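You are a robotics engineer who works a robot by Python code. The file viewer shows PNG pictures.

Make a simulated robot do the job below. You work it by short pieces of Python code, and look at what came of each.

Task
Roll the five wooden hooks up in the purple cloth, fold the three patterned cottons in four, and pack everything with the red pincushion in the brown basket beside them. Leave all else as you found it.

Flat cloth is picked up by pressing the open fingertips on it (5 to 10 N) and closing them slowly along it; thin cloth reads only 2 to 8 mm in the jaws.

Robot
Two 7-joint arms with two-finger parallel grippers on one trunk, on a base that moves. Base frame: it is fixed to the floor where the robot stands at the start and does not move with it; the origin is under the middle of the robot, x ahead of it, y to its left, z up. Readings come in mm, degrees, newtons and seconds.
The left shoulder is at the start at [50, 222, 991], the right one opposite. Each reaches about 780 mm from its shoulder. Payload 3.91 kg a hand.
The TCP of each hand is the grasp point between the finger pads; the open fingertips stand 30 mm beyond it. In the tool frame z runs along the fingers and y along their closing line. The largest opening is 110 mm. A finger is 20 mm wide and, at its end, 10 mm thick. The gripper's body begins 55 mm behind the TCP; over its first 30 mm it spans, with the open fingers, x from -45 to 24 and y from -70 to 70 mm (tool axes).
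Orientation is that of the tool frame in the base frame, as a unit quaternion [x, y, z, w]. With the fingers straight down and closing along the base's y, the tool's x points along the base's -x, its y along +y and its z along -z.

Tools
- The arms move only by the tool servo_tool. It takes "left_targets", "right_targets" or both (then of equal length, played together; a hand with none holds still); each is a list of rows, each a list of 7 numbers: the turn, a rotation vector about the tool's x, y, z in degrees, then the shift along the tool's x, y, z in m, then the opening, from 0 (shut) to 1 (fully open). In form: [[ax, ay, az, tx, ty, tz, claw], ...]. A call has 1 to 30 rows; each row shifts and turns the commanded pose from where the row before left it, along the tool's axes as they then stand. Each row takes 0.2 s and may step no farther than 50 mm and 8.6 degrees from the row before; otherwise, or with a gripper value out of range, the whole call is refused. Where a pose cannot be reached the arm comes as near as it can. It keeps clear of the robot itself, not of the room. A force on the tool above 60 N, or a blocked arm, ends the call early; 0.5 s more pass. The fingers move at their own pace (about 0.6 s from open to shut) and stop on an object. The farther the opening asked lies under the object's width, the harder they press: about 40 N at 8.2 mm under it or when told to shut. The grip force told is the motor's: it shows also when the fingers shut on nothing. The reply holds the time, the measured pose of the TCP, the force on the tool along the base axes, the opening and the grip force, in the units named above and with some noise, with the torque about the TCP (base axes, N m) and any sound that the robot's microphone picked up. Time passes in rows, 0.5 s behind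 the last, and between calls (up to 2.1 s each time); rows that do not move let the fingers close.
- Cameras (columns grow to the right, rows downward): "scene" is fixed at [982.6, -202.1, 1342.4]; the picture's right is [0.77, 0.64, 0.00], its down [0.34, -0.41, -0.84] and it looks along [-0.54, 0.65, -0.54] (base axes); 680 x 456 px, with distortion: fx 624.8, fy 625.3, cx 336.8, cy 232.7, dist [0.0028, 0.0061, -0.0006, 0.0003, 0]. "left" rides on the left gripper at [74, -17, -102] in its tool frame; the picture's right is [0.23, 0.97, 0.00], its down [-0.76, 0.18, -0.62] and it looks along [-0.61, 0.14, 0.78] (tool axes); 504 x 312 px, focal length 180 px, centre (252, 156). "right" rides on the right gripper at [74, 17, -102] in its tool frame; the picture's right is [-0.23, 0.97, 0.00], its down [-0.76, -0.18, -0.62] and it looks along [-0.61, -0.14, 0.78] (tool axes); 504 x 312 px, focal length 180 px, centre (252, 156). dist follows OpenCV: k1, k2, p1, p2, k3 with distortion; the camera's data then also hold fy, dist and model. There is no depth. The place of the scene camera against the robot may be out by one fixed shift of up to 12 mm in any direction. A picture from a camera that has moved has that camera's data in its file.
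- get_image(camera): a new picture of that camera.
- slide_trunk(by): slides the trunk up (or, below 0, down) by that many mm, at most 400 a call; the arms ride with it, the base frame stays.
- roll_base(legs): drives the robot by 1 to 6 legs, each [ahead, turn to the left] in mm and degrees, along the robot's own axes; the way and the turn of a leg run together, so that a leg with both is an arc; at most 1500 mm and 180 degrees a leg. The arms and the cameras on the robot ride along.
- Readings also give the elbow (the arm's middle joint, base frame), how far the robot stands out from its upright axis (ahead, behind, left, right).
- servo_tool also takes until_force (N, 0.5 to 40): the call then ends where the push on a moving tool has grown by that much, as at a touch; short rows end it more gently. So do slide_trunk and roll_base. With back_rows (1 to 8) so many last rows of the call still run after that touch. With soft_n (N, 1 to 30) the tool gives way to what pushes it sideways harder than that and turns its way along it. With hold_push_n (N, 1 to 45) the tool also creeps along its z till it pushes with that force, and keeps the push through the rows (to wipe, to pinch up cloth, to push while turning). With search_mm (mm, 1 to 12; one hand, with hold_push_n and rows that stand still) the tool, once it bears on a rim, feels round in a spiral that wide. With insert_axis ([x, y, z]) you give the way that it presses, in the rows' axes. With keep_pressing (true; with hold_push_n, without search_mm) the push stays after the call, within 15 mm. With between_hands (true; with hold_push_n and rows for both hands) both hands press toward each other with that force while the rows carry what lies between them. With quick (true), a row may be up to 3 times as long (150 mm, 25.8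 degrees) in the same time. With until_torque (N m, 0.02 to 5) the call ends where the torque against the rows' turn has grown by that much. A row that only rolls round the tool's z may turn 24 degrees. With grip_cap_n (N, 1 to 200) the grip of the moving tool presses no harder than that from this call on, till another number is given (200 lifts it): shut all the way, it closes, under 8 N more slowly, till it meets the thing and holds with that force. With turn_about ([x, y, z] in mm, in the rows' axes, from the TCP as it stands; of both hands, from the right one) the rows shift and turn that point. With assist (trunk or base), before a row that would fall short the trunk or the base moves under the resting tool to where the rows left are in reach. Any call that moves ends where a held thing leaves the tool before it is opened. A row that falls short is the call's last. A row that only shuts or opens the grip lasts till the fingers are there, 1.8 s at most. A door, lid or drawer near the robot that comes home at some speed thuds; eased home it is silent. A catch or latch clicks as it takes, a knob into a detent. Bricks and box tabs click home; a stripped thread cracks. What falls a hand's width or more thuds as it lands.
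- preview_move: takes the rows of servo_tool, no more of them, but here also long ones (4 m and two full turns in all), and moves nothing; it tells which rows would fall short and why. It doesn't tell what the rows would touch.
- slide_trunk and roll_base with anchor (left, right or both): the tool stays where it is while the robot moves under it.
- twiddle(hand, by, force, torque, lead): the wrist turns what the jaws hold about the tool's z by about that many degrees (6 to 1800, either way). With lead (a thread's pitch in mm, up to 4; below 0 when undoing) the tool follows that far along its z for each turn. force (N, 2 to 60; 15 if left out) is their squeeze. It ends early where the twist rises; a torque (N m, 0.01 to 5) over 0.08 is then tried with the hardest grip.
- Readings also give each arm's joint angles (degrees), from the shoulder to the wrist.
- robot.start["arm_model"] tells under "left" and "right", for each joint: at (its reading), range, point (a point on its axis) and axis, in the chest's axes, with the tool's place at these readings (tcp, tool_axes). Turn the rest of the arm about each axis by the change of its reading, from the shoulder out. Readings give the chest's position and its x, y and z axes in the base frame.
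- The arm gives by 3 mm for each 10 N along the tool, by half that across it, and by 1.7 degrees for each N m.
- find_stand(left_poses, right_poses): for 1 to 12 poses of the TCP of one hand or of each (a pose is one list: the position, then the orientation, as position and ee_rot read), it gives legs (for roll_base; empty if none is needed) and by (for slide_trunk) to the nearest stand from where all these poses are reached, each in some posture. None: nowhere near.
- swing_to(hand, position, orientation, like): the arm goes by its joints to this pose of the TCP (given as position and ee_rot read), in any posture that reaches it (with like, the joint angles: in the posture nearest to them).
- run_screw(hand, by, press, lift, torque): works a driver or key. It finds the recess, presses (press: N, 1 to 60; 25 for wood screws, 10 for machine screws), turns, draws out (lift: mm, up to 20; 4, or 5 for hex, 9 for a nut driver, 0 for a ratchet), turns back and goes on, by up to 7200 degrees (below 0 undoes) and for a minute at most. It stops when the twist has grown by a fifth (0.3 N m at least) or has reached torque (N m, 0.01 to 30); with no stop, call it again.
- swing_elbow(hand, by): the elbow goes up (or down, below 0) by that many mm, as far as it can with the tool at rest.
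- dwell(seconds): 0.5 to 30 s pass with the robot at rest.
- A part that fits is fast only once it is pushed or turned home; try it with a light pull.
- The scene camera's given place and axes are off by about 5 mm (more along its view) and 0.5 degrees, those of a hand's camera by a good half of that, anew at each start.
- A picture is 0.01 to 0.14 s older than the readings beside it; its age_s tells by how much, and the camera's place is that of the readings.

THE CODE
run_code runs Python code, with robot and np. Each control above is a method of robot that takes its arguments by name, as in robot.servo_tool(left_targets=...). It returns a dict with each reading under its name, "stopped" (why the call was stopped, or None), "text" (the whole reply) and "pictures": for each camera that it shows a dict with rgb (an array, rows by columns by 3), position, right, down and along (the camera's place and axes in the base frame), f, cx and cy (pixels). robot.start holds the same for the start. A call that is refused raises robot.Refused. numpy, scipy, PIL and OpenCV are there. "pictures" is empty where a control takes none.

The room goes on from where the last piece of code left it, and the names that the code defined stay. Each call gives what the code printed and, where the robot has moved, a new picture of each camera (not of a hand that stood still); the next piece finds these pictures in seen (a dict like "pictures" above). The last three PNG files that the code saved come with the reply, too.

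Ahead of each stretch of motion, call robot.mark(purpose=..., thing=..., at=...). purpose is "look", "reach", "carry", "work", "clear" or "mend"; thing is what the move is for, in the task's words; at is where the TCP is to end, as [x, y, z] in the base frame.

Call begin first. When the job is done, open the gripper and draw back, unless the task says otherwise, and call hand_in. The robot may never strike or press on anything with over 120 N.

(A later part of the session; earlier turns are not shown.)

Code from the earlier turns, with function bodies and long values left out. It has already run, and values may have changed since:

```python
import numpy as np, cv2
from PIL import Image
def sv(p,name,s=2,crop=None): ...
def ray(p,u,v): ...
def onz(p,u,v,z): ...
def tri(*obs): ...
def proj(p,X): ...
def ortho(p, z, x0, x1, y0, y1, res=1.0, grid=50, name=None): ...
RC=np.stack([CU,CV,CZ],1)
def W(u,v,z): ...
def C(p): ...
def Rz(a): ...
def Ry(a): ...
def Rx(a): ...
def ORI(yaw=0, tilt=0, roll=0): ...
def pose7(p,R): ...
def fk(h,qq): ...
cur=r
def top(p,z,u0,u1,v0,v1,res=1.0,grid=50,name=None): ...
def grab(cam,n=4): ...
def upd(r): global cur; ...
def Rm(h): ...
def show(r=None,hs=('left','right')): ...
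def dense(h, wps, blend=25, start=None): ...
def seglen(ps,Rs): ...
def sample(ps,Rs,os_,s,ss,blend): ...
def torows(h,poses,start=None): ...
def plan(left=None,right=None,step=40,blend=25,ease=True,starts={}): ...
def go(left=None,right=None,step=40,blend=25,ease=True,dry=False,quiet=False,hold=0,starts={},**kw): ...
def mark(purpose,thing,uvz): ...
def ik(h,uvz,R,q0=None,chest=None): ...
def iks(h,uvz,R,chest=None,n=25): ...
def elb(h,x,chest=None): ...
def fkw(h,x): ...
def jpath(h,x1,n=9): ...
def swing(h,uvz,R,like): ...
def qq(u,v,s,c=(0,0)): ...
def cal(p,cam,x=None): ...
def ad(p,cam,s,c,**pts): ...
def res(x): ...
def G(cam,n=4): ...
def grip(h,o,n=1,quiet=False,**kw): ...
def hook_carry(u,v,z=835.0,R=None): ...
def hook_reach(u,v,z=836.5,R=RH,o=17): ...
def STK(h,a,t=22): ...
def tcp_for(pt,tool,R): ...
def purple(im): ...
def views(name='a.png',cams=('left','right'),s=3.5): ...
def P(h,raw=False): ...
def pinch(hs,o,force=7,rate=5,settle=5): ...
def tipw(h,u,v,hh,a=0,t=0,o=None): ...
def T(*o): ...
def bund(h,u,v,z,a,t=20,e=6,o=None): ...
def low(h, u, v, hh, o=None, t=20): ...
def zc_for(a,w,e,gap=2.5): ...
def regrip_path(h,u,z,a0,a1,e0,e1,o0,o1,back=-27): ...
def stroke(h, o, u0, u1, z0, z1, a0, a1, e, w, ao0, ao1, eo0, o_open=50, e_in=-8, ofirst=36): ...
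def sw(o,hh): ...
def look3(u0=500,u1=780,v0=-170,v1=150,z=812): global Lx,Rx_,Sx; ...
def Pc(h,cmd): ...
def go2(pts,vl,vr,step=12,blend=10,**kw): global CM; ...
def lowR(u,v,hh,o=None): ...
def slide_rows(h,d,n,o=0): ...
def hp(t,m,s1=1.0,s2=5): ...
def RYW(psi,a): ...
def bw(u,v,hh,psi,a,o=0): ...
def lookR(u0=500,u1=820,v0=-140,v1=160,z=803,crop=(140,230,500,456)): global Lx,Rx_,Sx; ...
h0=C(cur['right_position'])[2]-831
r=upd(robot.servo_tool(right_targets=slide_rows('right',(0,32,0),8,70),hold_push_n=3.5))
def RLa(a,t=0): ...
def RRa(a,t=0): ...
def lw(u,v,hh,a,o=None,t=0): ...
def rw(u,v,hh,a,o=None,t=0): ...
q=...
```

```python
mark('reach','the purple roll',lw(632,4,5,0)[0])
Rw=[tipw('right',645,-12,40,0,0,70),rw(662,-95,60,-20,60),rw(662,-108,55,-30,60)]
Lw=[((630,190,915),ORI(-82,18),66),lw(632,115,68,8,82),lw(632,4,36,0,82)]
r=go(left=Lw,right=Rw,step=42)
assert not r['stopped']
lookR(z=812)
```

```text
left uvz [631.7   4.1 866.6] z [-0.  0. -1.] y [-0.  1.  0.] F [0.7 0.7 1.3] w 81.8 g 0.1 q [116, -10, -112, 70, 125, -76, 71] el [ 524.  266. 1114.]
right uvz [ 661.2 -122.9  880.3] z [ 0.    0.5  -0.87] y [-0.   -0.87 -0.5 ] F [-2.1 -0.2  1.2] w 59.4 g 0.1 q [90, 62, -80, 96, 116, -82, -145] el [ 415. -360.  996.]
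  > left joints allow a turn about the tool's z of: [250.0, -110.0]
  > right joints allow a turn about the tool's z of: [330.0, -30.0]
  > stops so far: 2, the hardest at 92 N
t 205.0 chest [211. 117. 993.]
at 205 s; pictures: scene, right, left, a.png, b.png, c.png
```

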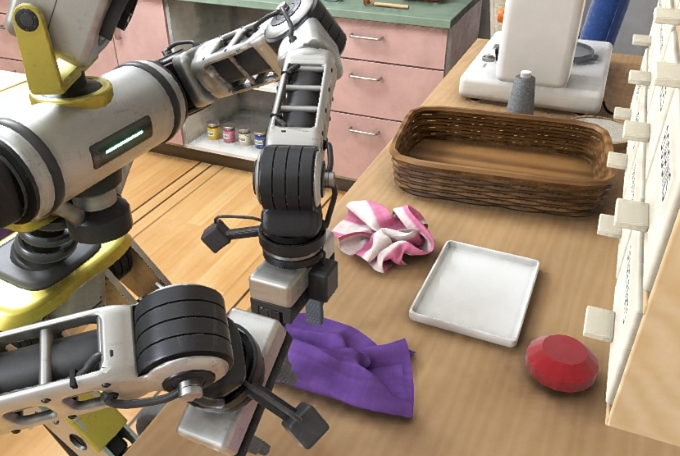

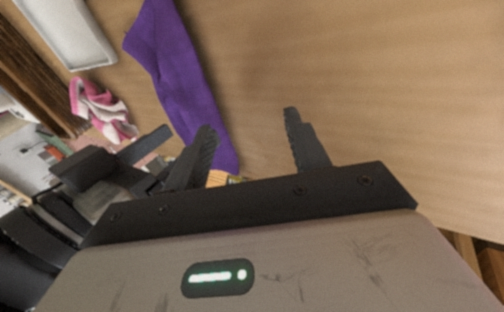

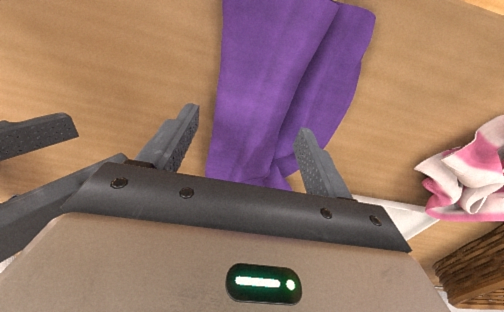

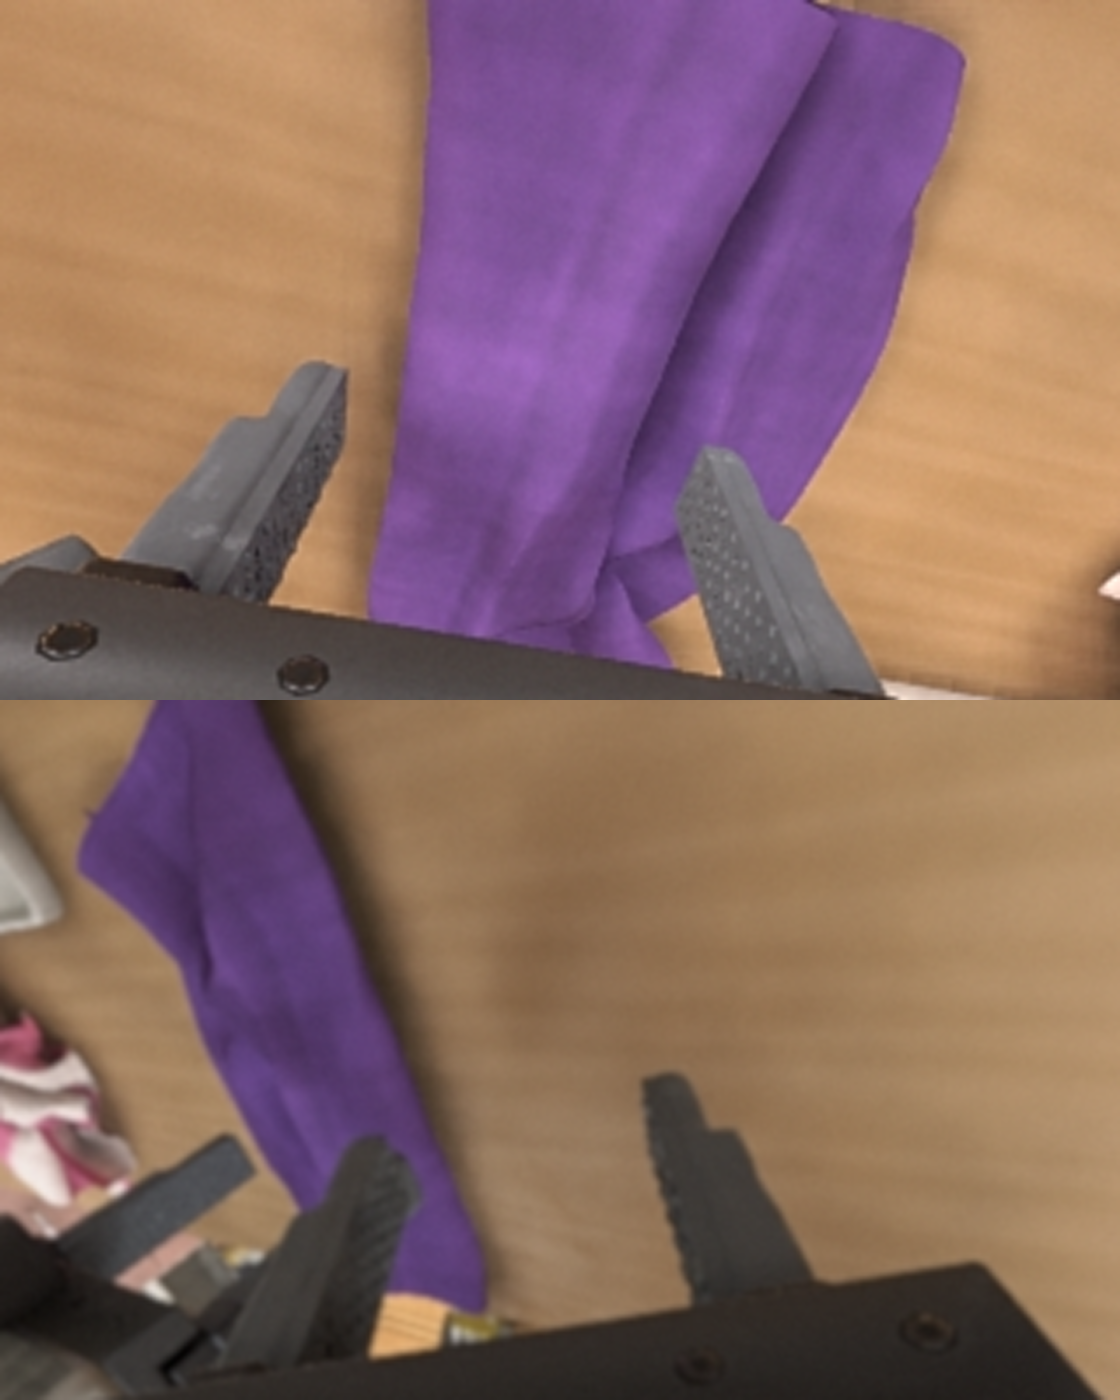

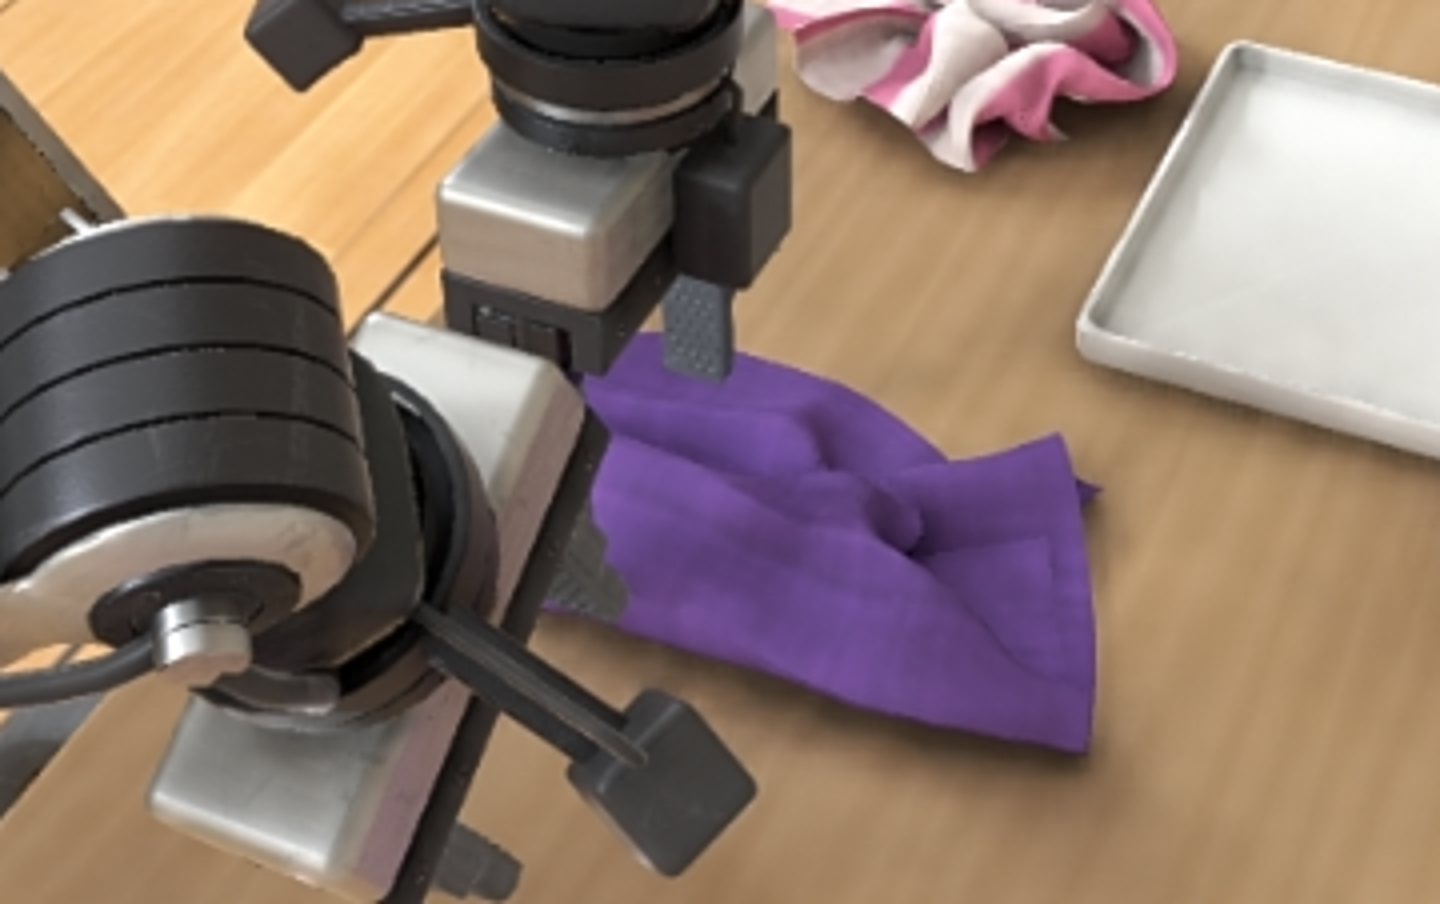

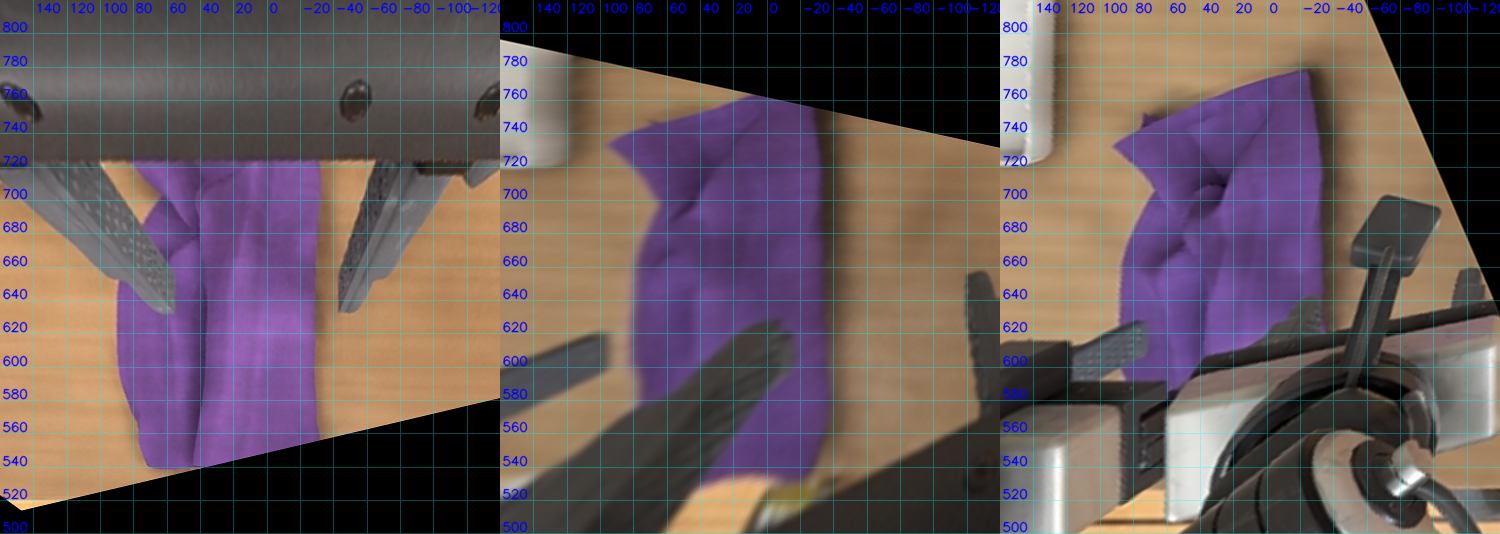

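```python
r=go(left=[lw(632,3,5,0,82)],step=8,until_force=7)
assert not r['stopped']
mark('work','roll the hooks up in the purple cloth',lw(632,20,27,55)[0])
r=go(left=[lw(632,15,5,0,56)],step=2.4,ease=False,quiet=True)
r=grip('left',0,1,grip_cap_n=10)
lookR(z=812)
```

```text
left uvz [632.3   2.7 836.6] z [-0. -0. -1.] y [-0.  1. -0.] F [-0.7  0.2  0.9] w 81.8 g 0.1 q [113, -11, -114, 70, 122, -73, 72] el [ 530.  263. 1099.]
  > left joints allow a turn about the tool's z of: [250.0, -110.0]
  > stops so far: 2, the hardest at 92 N
t 206.6 chest [211. 117. 993.]
left uvz [632.   14.5 837.3] z [ 0. -0. -1.] y [ 0.01  1.   -0.  ] F [ 0.  -2.7  3.2] w 35.8 g 8.1 q [114, -9, -115, 74, 123, -72, 72] el [ 530.  273. 1105.]
  > left joints allow a turn about the tool's z of: [250.0, -110.0]
  > stops so far: 2, the hardest at 92 N
t 210.4 chest [211. 117. 992.]
at 211 s; pictures: scene, left, a.png, b.png, c.png
```

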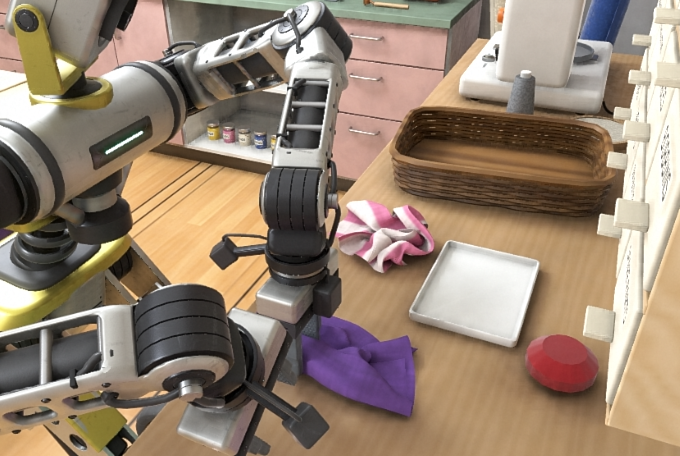

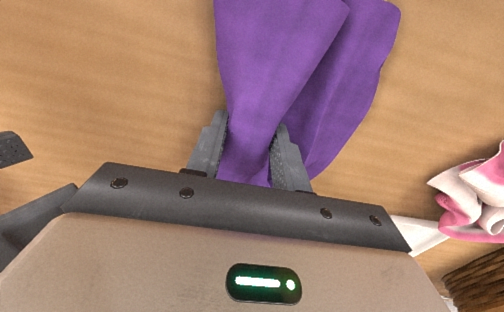

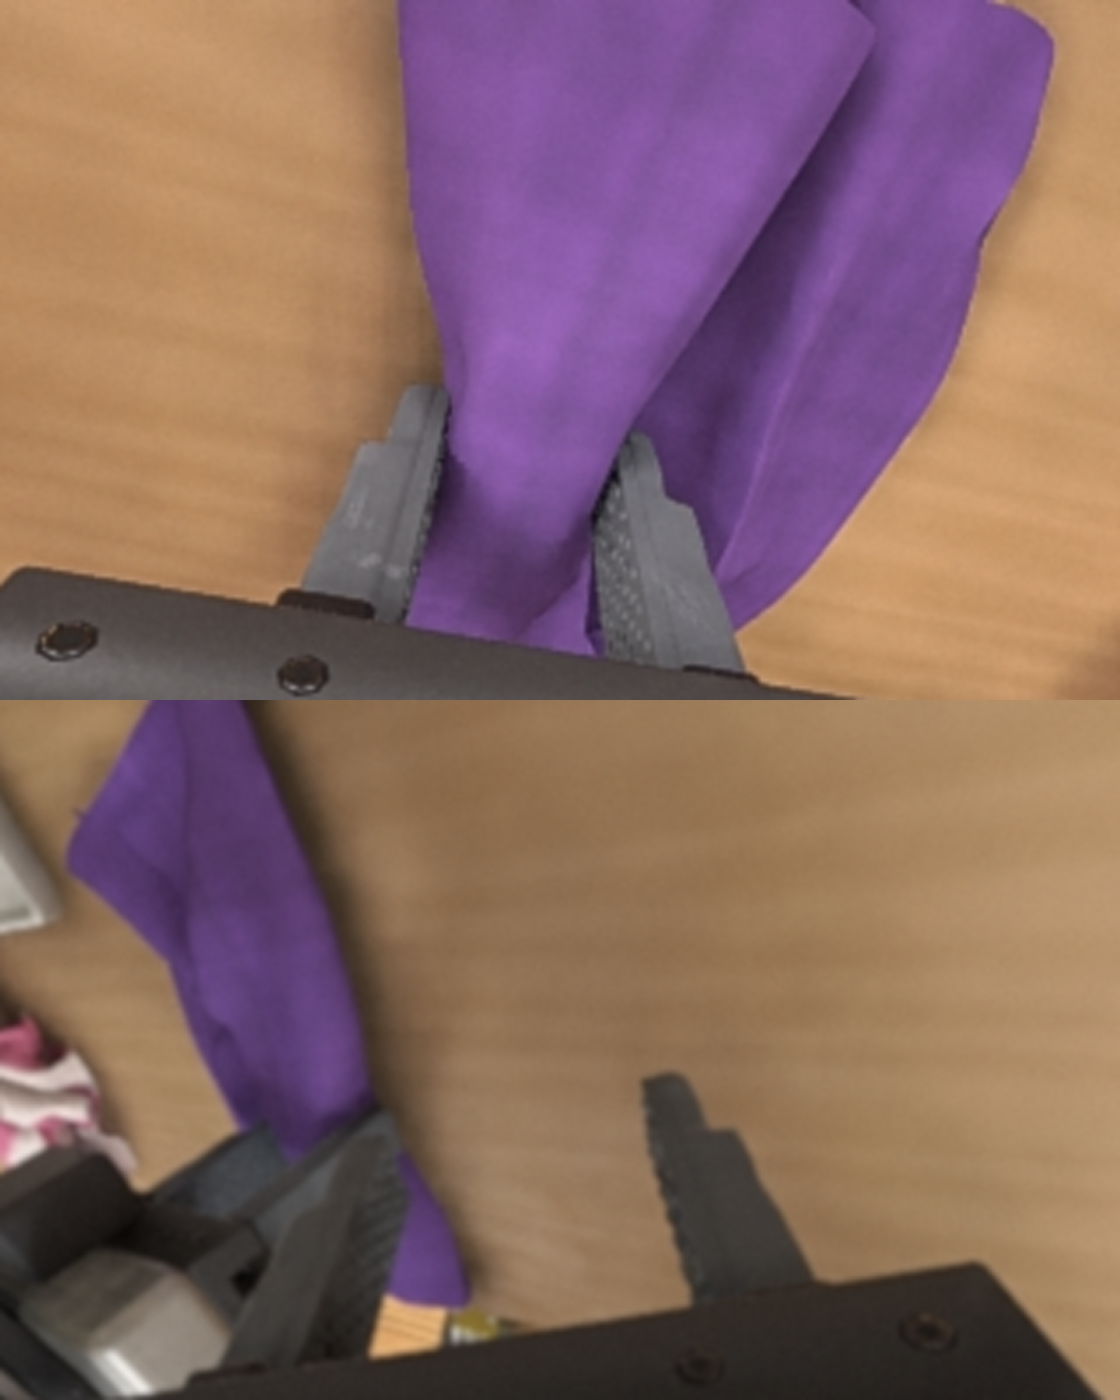

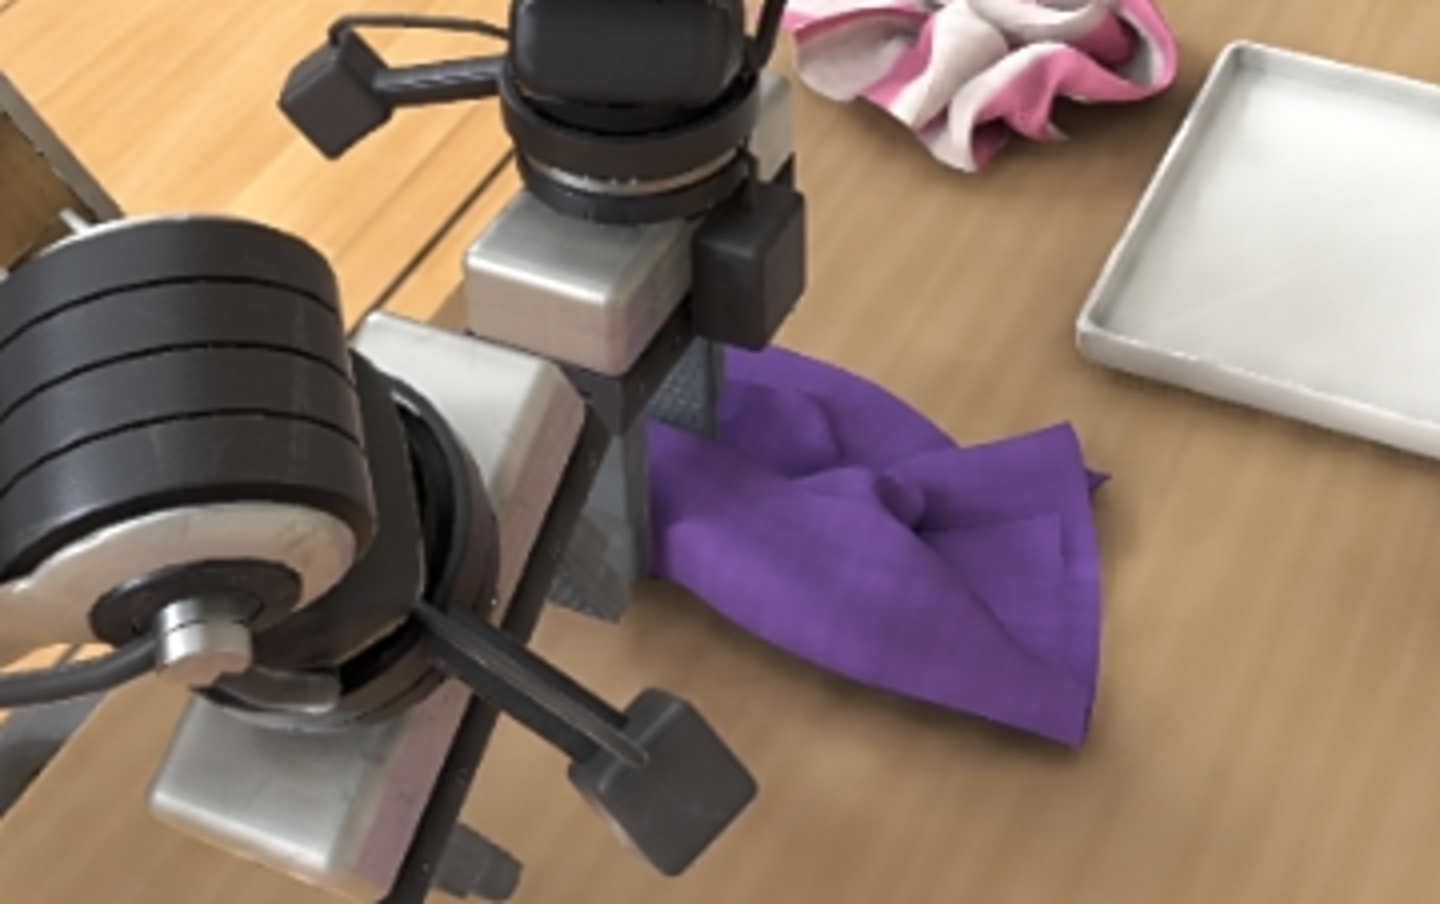

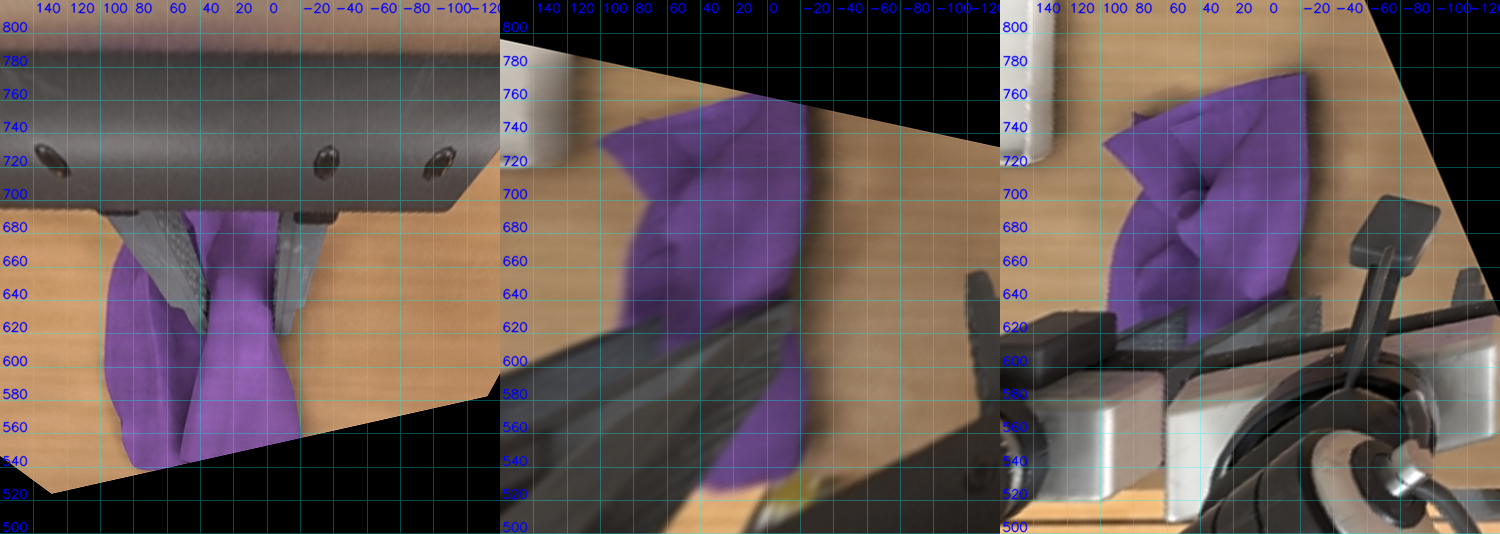

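```python
Lw=[lw(632,13,12,15,0),lw(632,8,19,30,0),lw(632,2,26,45,0),lw(632,-3,31,55,0)]
Rw=[rw(663,-104,55,-32,62),rw(663,-88,52,-40,64),rw(663,-66,47,-49,66),rw(663,-48,40,-55,66)]
r=go(left=Lw,right=Rw,step=24,blend=10)
lookR(z=825)
```

```text
left uvz [632.2  21.6 848. ] z [ 0.   -0.82 -0.58] y [-0.    0.58 -0.82] F [-0.  -4.  -0.1] w 23.8 g 8.7 q [95, 25, -102, 100, 119, -28, 57] el [ 540.  445. 1012.]
right uvz [663.3 -72.4 857.7] z [-0.    0.82 -0.57] y [-0.   -0.57 -0.82] F [-3.1 -0.2  0.9] w 65.5 g 0.1 q [75, 63, -75, 96, 133, -66, -158] el [ 408. -363.  957.]
  > left joints allow a turn about the tool's z of: [240.0, -140.0]
  > right joints allow a turn about the tool's z of: [350.0, -20.0]
  > stops so far: 2, the hardest at 92 N
t 214.7 chest [211. 117. 992.]
at 215 s; pictures: scene, right, left, a.png, b.png, c.png
```

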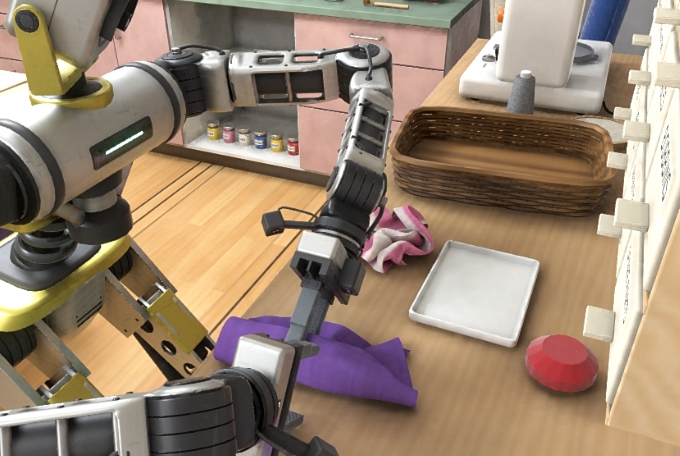

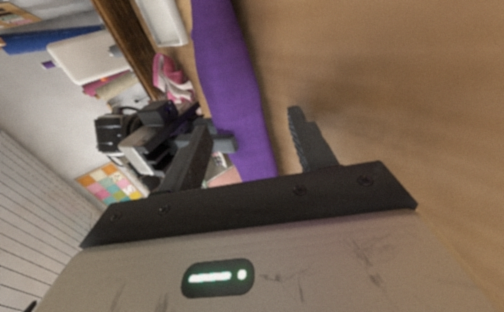

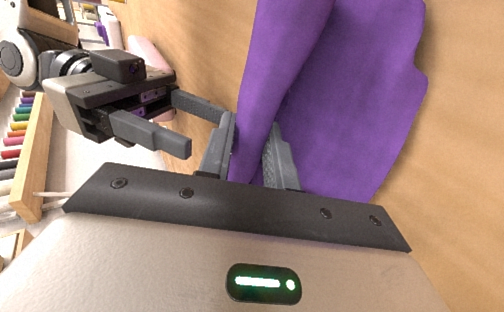

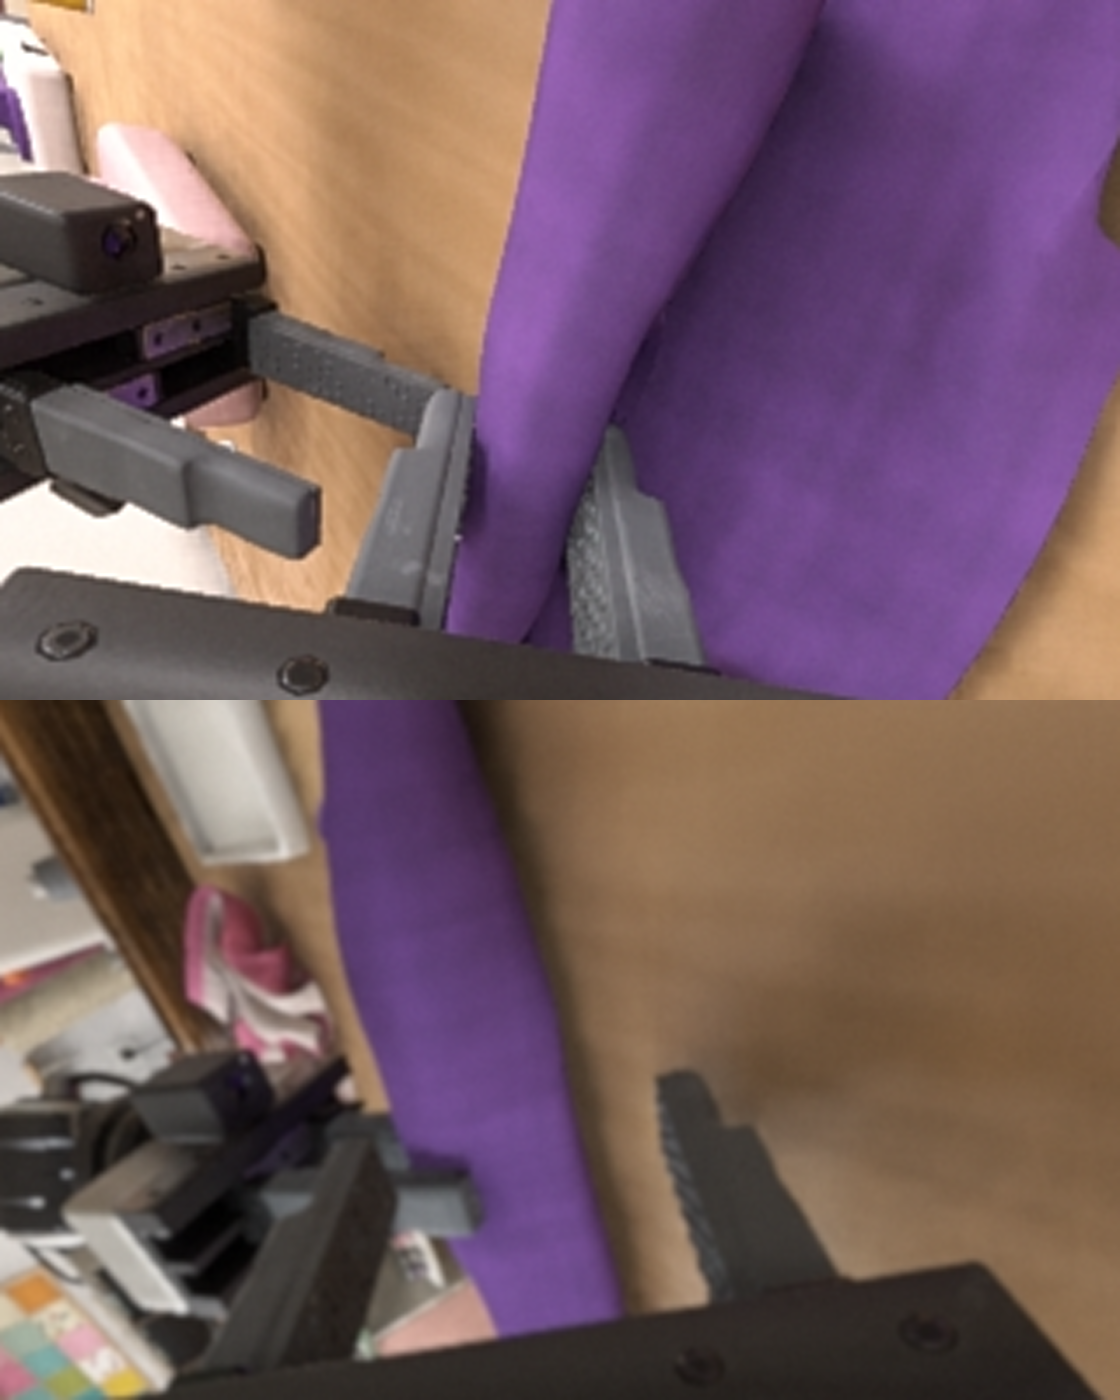

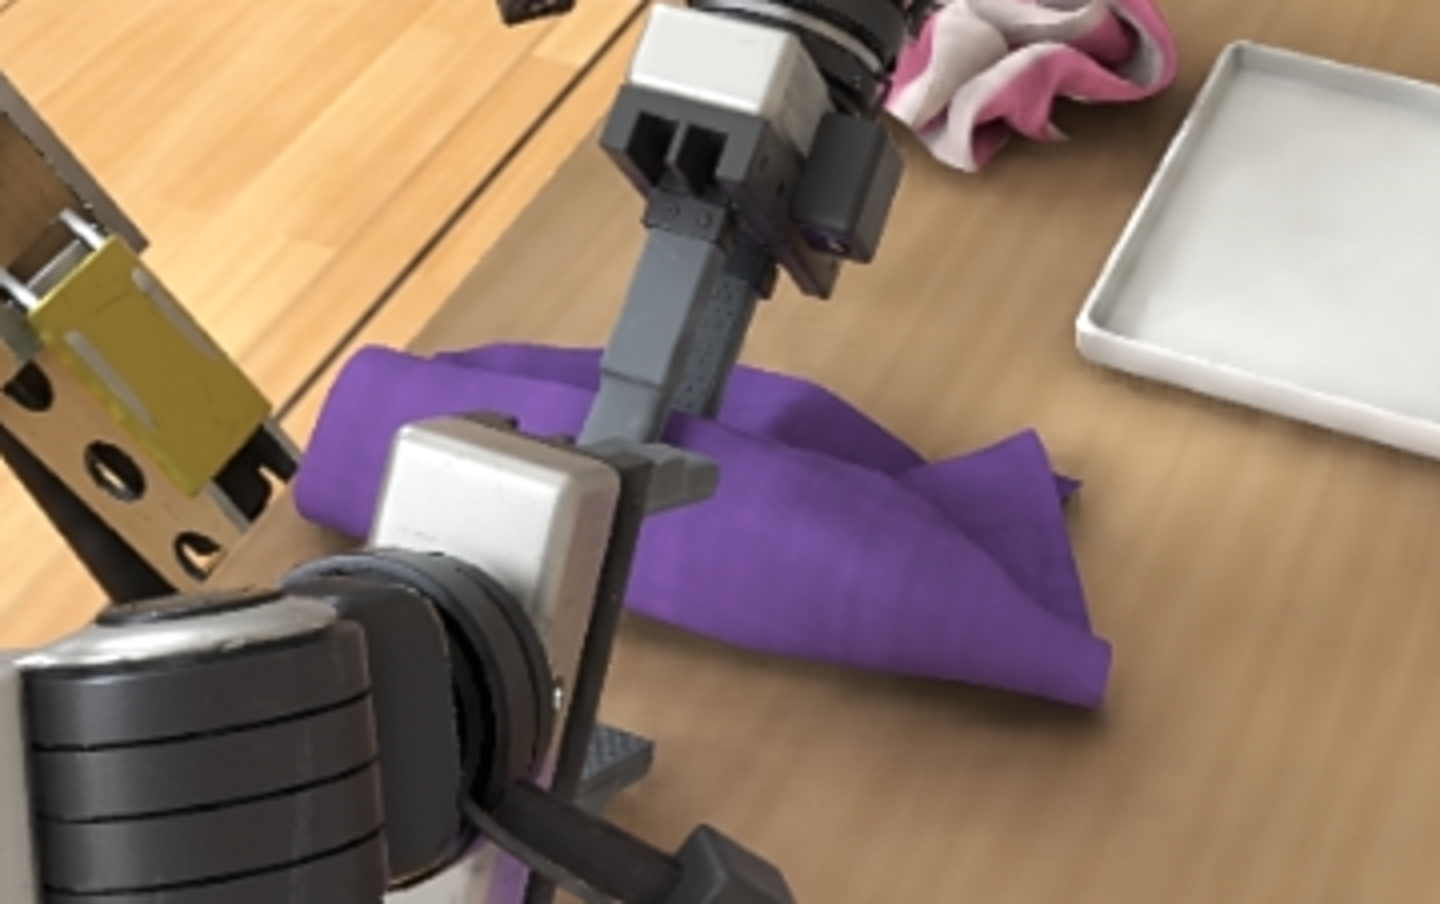

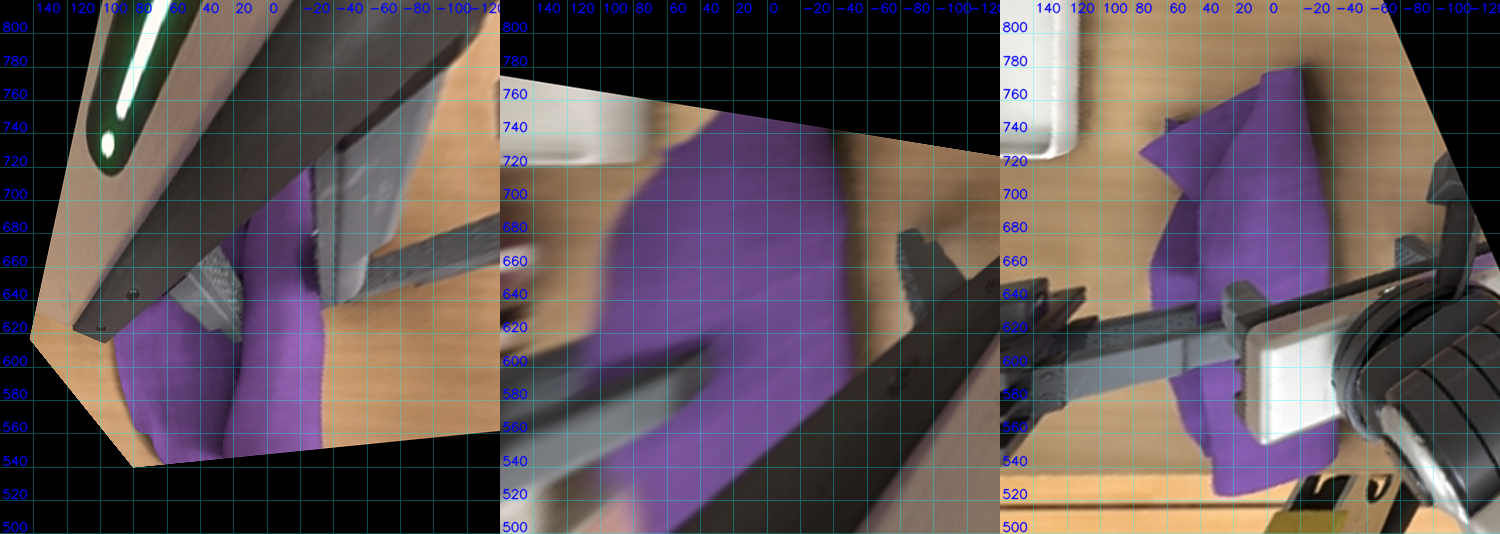

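```python
Lx=G('left',8);Rx_=G('right',8);Sx=G('scene',8)
def section(u,v0=-70,v1=110,z0=795,z1=885,res=.25,cams=None):
    vs=np.arange(v1,v0,-res);zs=np.arange(z1,z0,-res);V,Z=np.meshgrid(vs,zs)
    X=np.stack([np.full(V.size,u),V.ravel(),Z.ravel()],-1)@RC.T;out=[]
    for p in cams or (Lx,Rx_,Sx):
        uv,zz=proj(p,X);uv[zz<1]=-100;m=uv.reshape(*V.shape,2).astype(np.float32)
        im=cv2.remap(np.ascontiguousarray(p['rgb']).astype(np.uint8),m[...,0],m[...,1],cv2.INTER_CUBIC)
        for z in range(800,z1,10): cv2.line(im,(0,int((z1-z)/res)),(8,int((z1-z)/res)),(0,255,255));cv2.putText(im,str(z-800),(10,int((z1-z)/res)+4),0,.4,(0,255,255),1)
        for v in range(v0+10,v1,20): cv2.putText(im,str(v),(int((v1-v)/res)-8,12),0,.4,(0,255,255),1);cv2.line(im,(int((v1-v)/res),14),(int((v1-v)/res),22),(0,255,255))
        cv2.line(im,(0,int((z1-800)/res)),(im.shape[1],int((z1-800)/res)),(0,255,255))
        for h in ('left',):
            R=RC.T@Rm(h);c=C(cur[h+'_position']);w=cur[h+'_grip_width']/2
            for s in (-1,1):
                pts=[c+R@np.array([0,s*a,b]) for a,b in ((w,-20),(w,30),(w+10,30),(w+10,-20))]
                cv2.polylines(im,[np.array([[(v1-q[1])/res,(z1-q[2])/res] for q in pts],np.int32)],False,(255,255,0),1)
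        out.append(im)
    return np.vstack(out)
Image.fromarray(np.hstack([section(600),section(655)])).save('c.png')
```

```text
at 215 s; pictures: c.png
```

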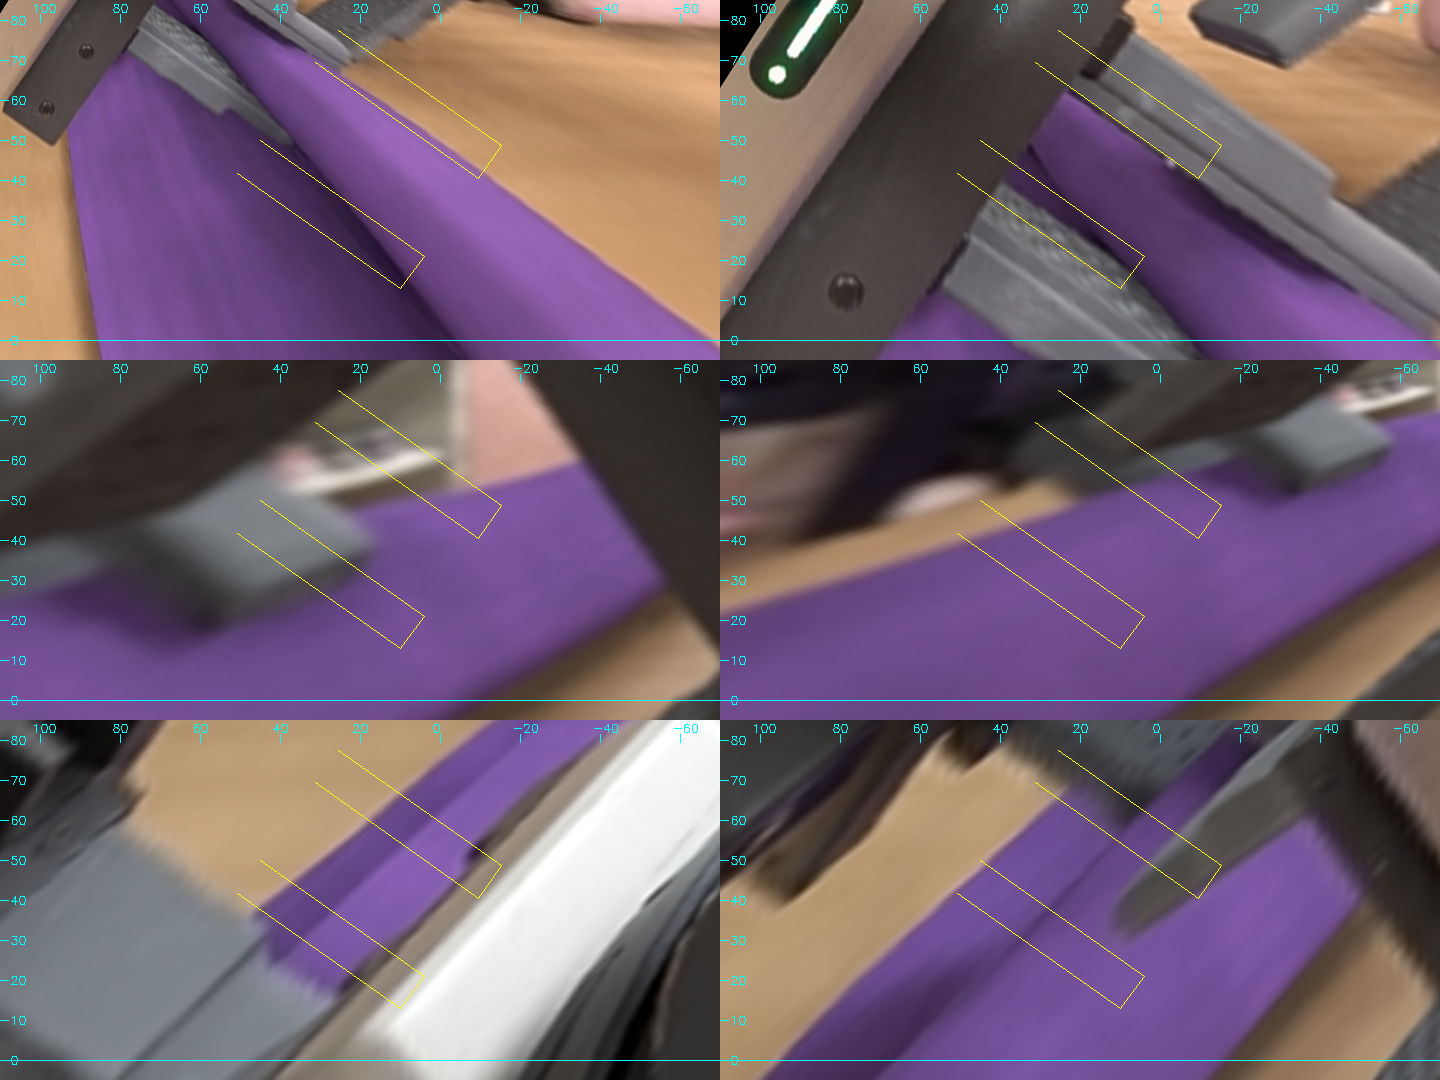

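```python
mark('work','roll the hooks up in the purple cloth',lw(632,14,21,55)[0])
Rw=[rw(655,-85,62,-42,66),((610,-170,905),ORI(140,10,0),62)]
r=go(left=[lw(632,8,27,55,0),lw(632,14,21.5,55,0)],right=Rw,step=42)
assert not r['stopped']
# open with the lower finger staying at the counter
mark('clear','the purple roll',lw(632,60,60,45)[0])
r=go(left=[lw(632,9.5,28.5,55,40)],step=3,ease=False,hold=2,grip_cap_n=200)
lookR(z=815)
```

```text
left uvz [632.   38.3 840.1] z [-0.   -0.82 -0.57] y [ 0.    0.57 -0.82] F [-0.  -4.6  1.5] w 23.5 g 8.3 q [93, 28, -102, 102, 119, -28, 54] el [ 534.  460. 1002.]
right uvz [ 609.4 -170.2  905.2] z [-0.13  0.11 -0.99] y [-0.65 -0.76 -0.  ] F [-1.6 -0.5 -0.2] w 62.4 g 0.1 q [100, 63, -83, 103, 108, -105, -96] el [ 411. -361. 1021.]
  > left joints allow a turn about the tool's z of: [230.0, -150.0]
  > right joints allow a turn about the tool's z of: [270.0, -70.0]
  > stops so far: 2, the hardest at 92 N
t 217.3 chest [211. 117. 993.]
left uvz [631.7  34.3 846.4] z [ 0.   -0.82 -0.57] y [-0.01  0.57 -0.82] F [-0.4 -3.   1.5] w 39.8 g 0.0 q [94, 27, -102, 102, 119, -28, 56] el [ 535.  457. 1008.]
  > left joints allow a turn about the tool's z of: [230.0, -150.0]
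  > stops so far: 2, the hardest at 92 N
t 218.4 chest [211. 117. 993.]
at 218 s; pictures: scene, right, left, a.png, b.png, c.png
```

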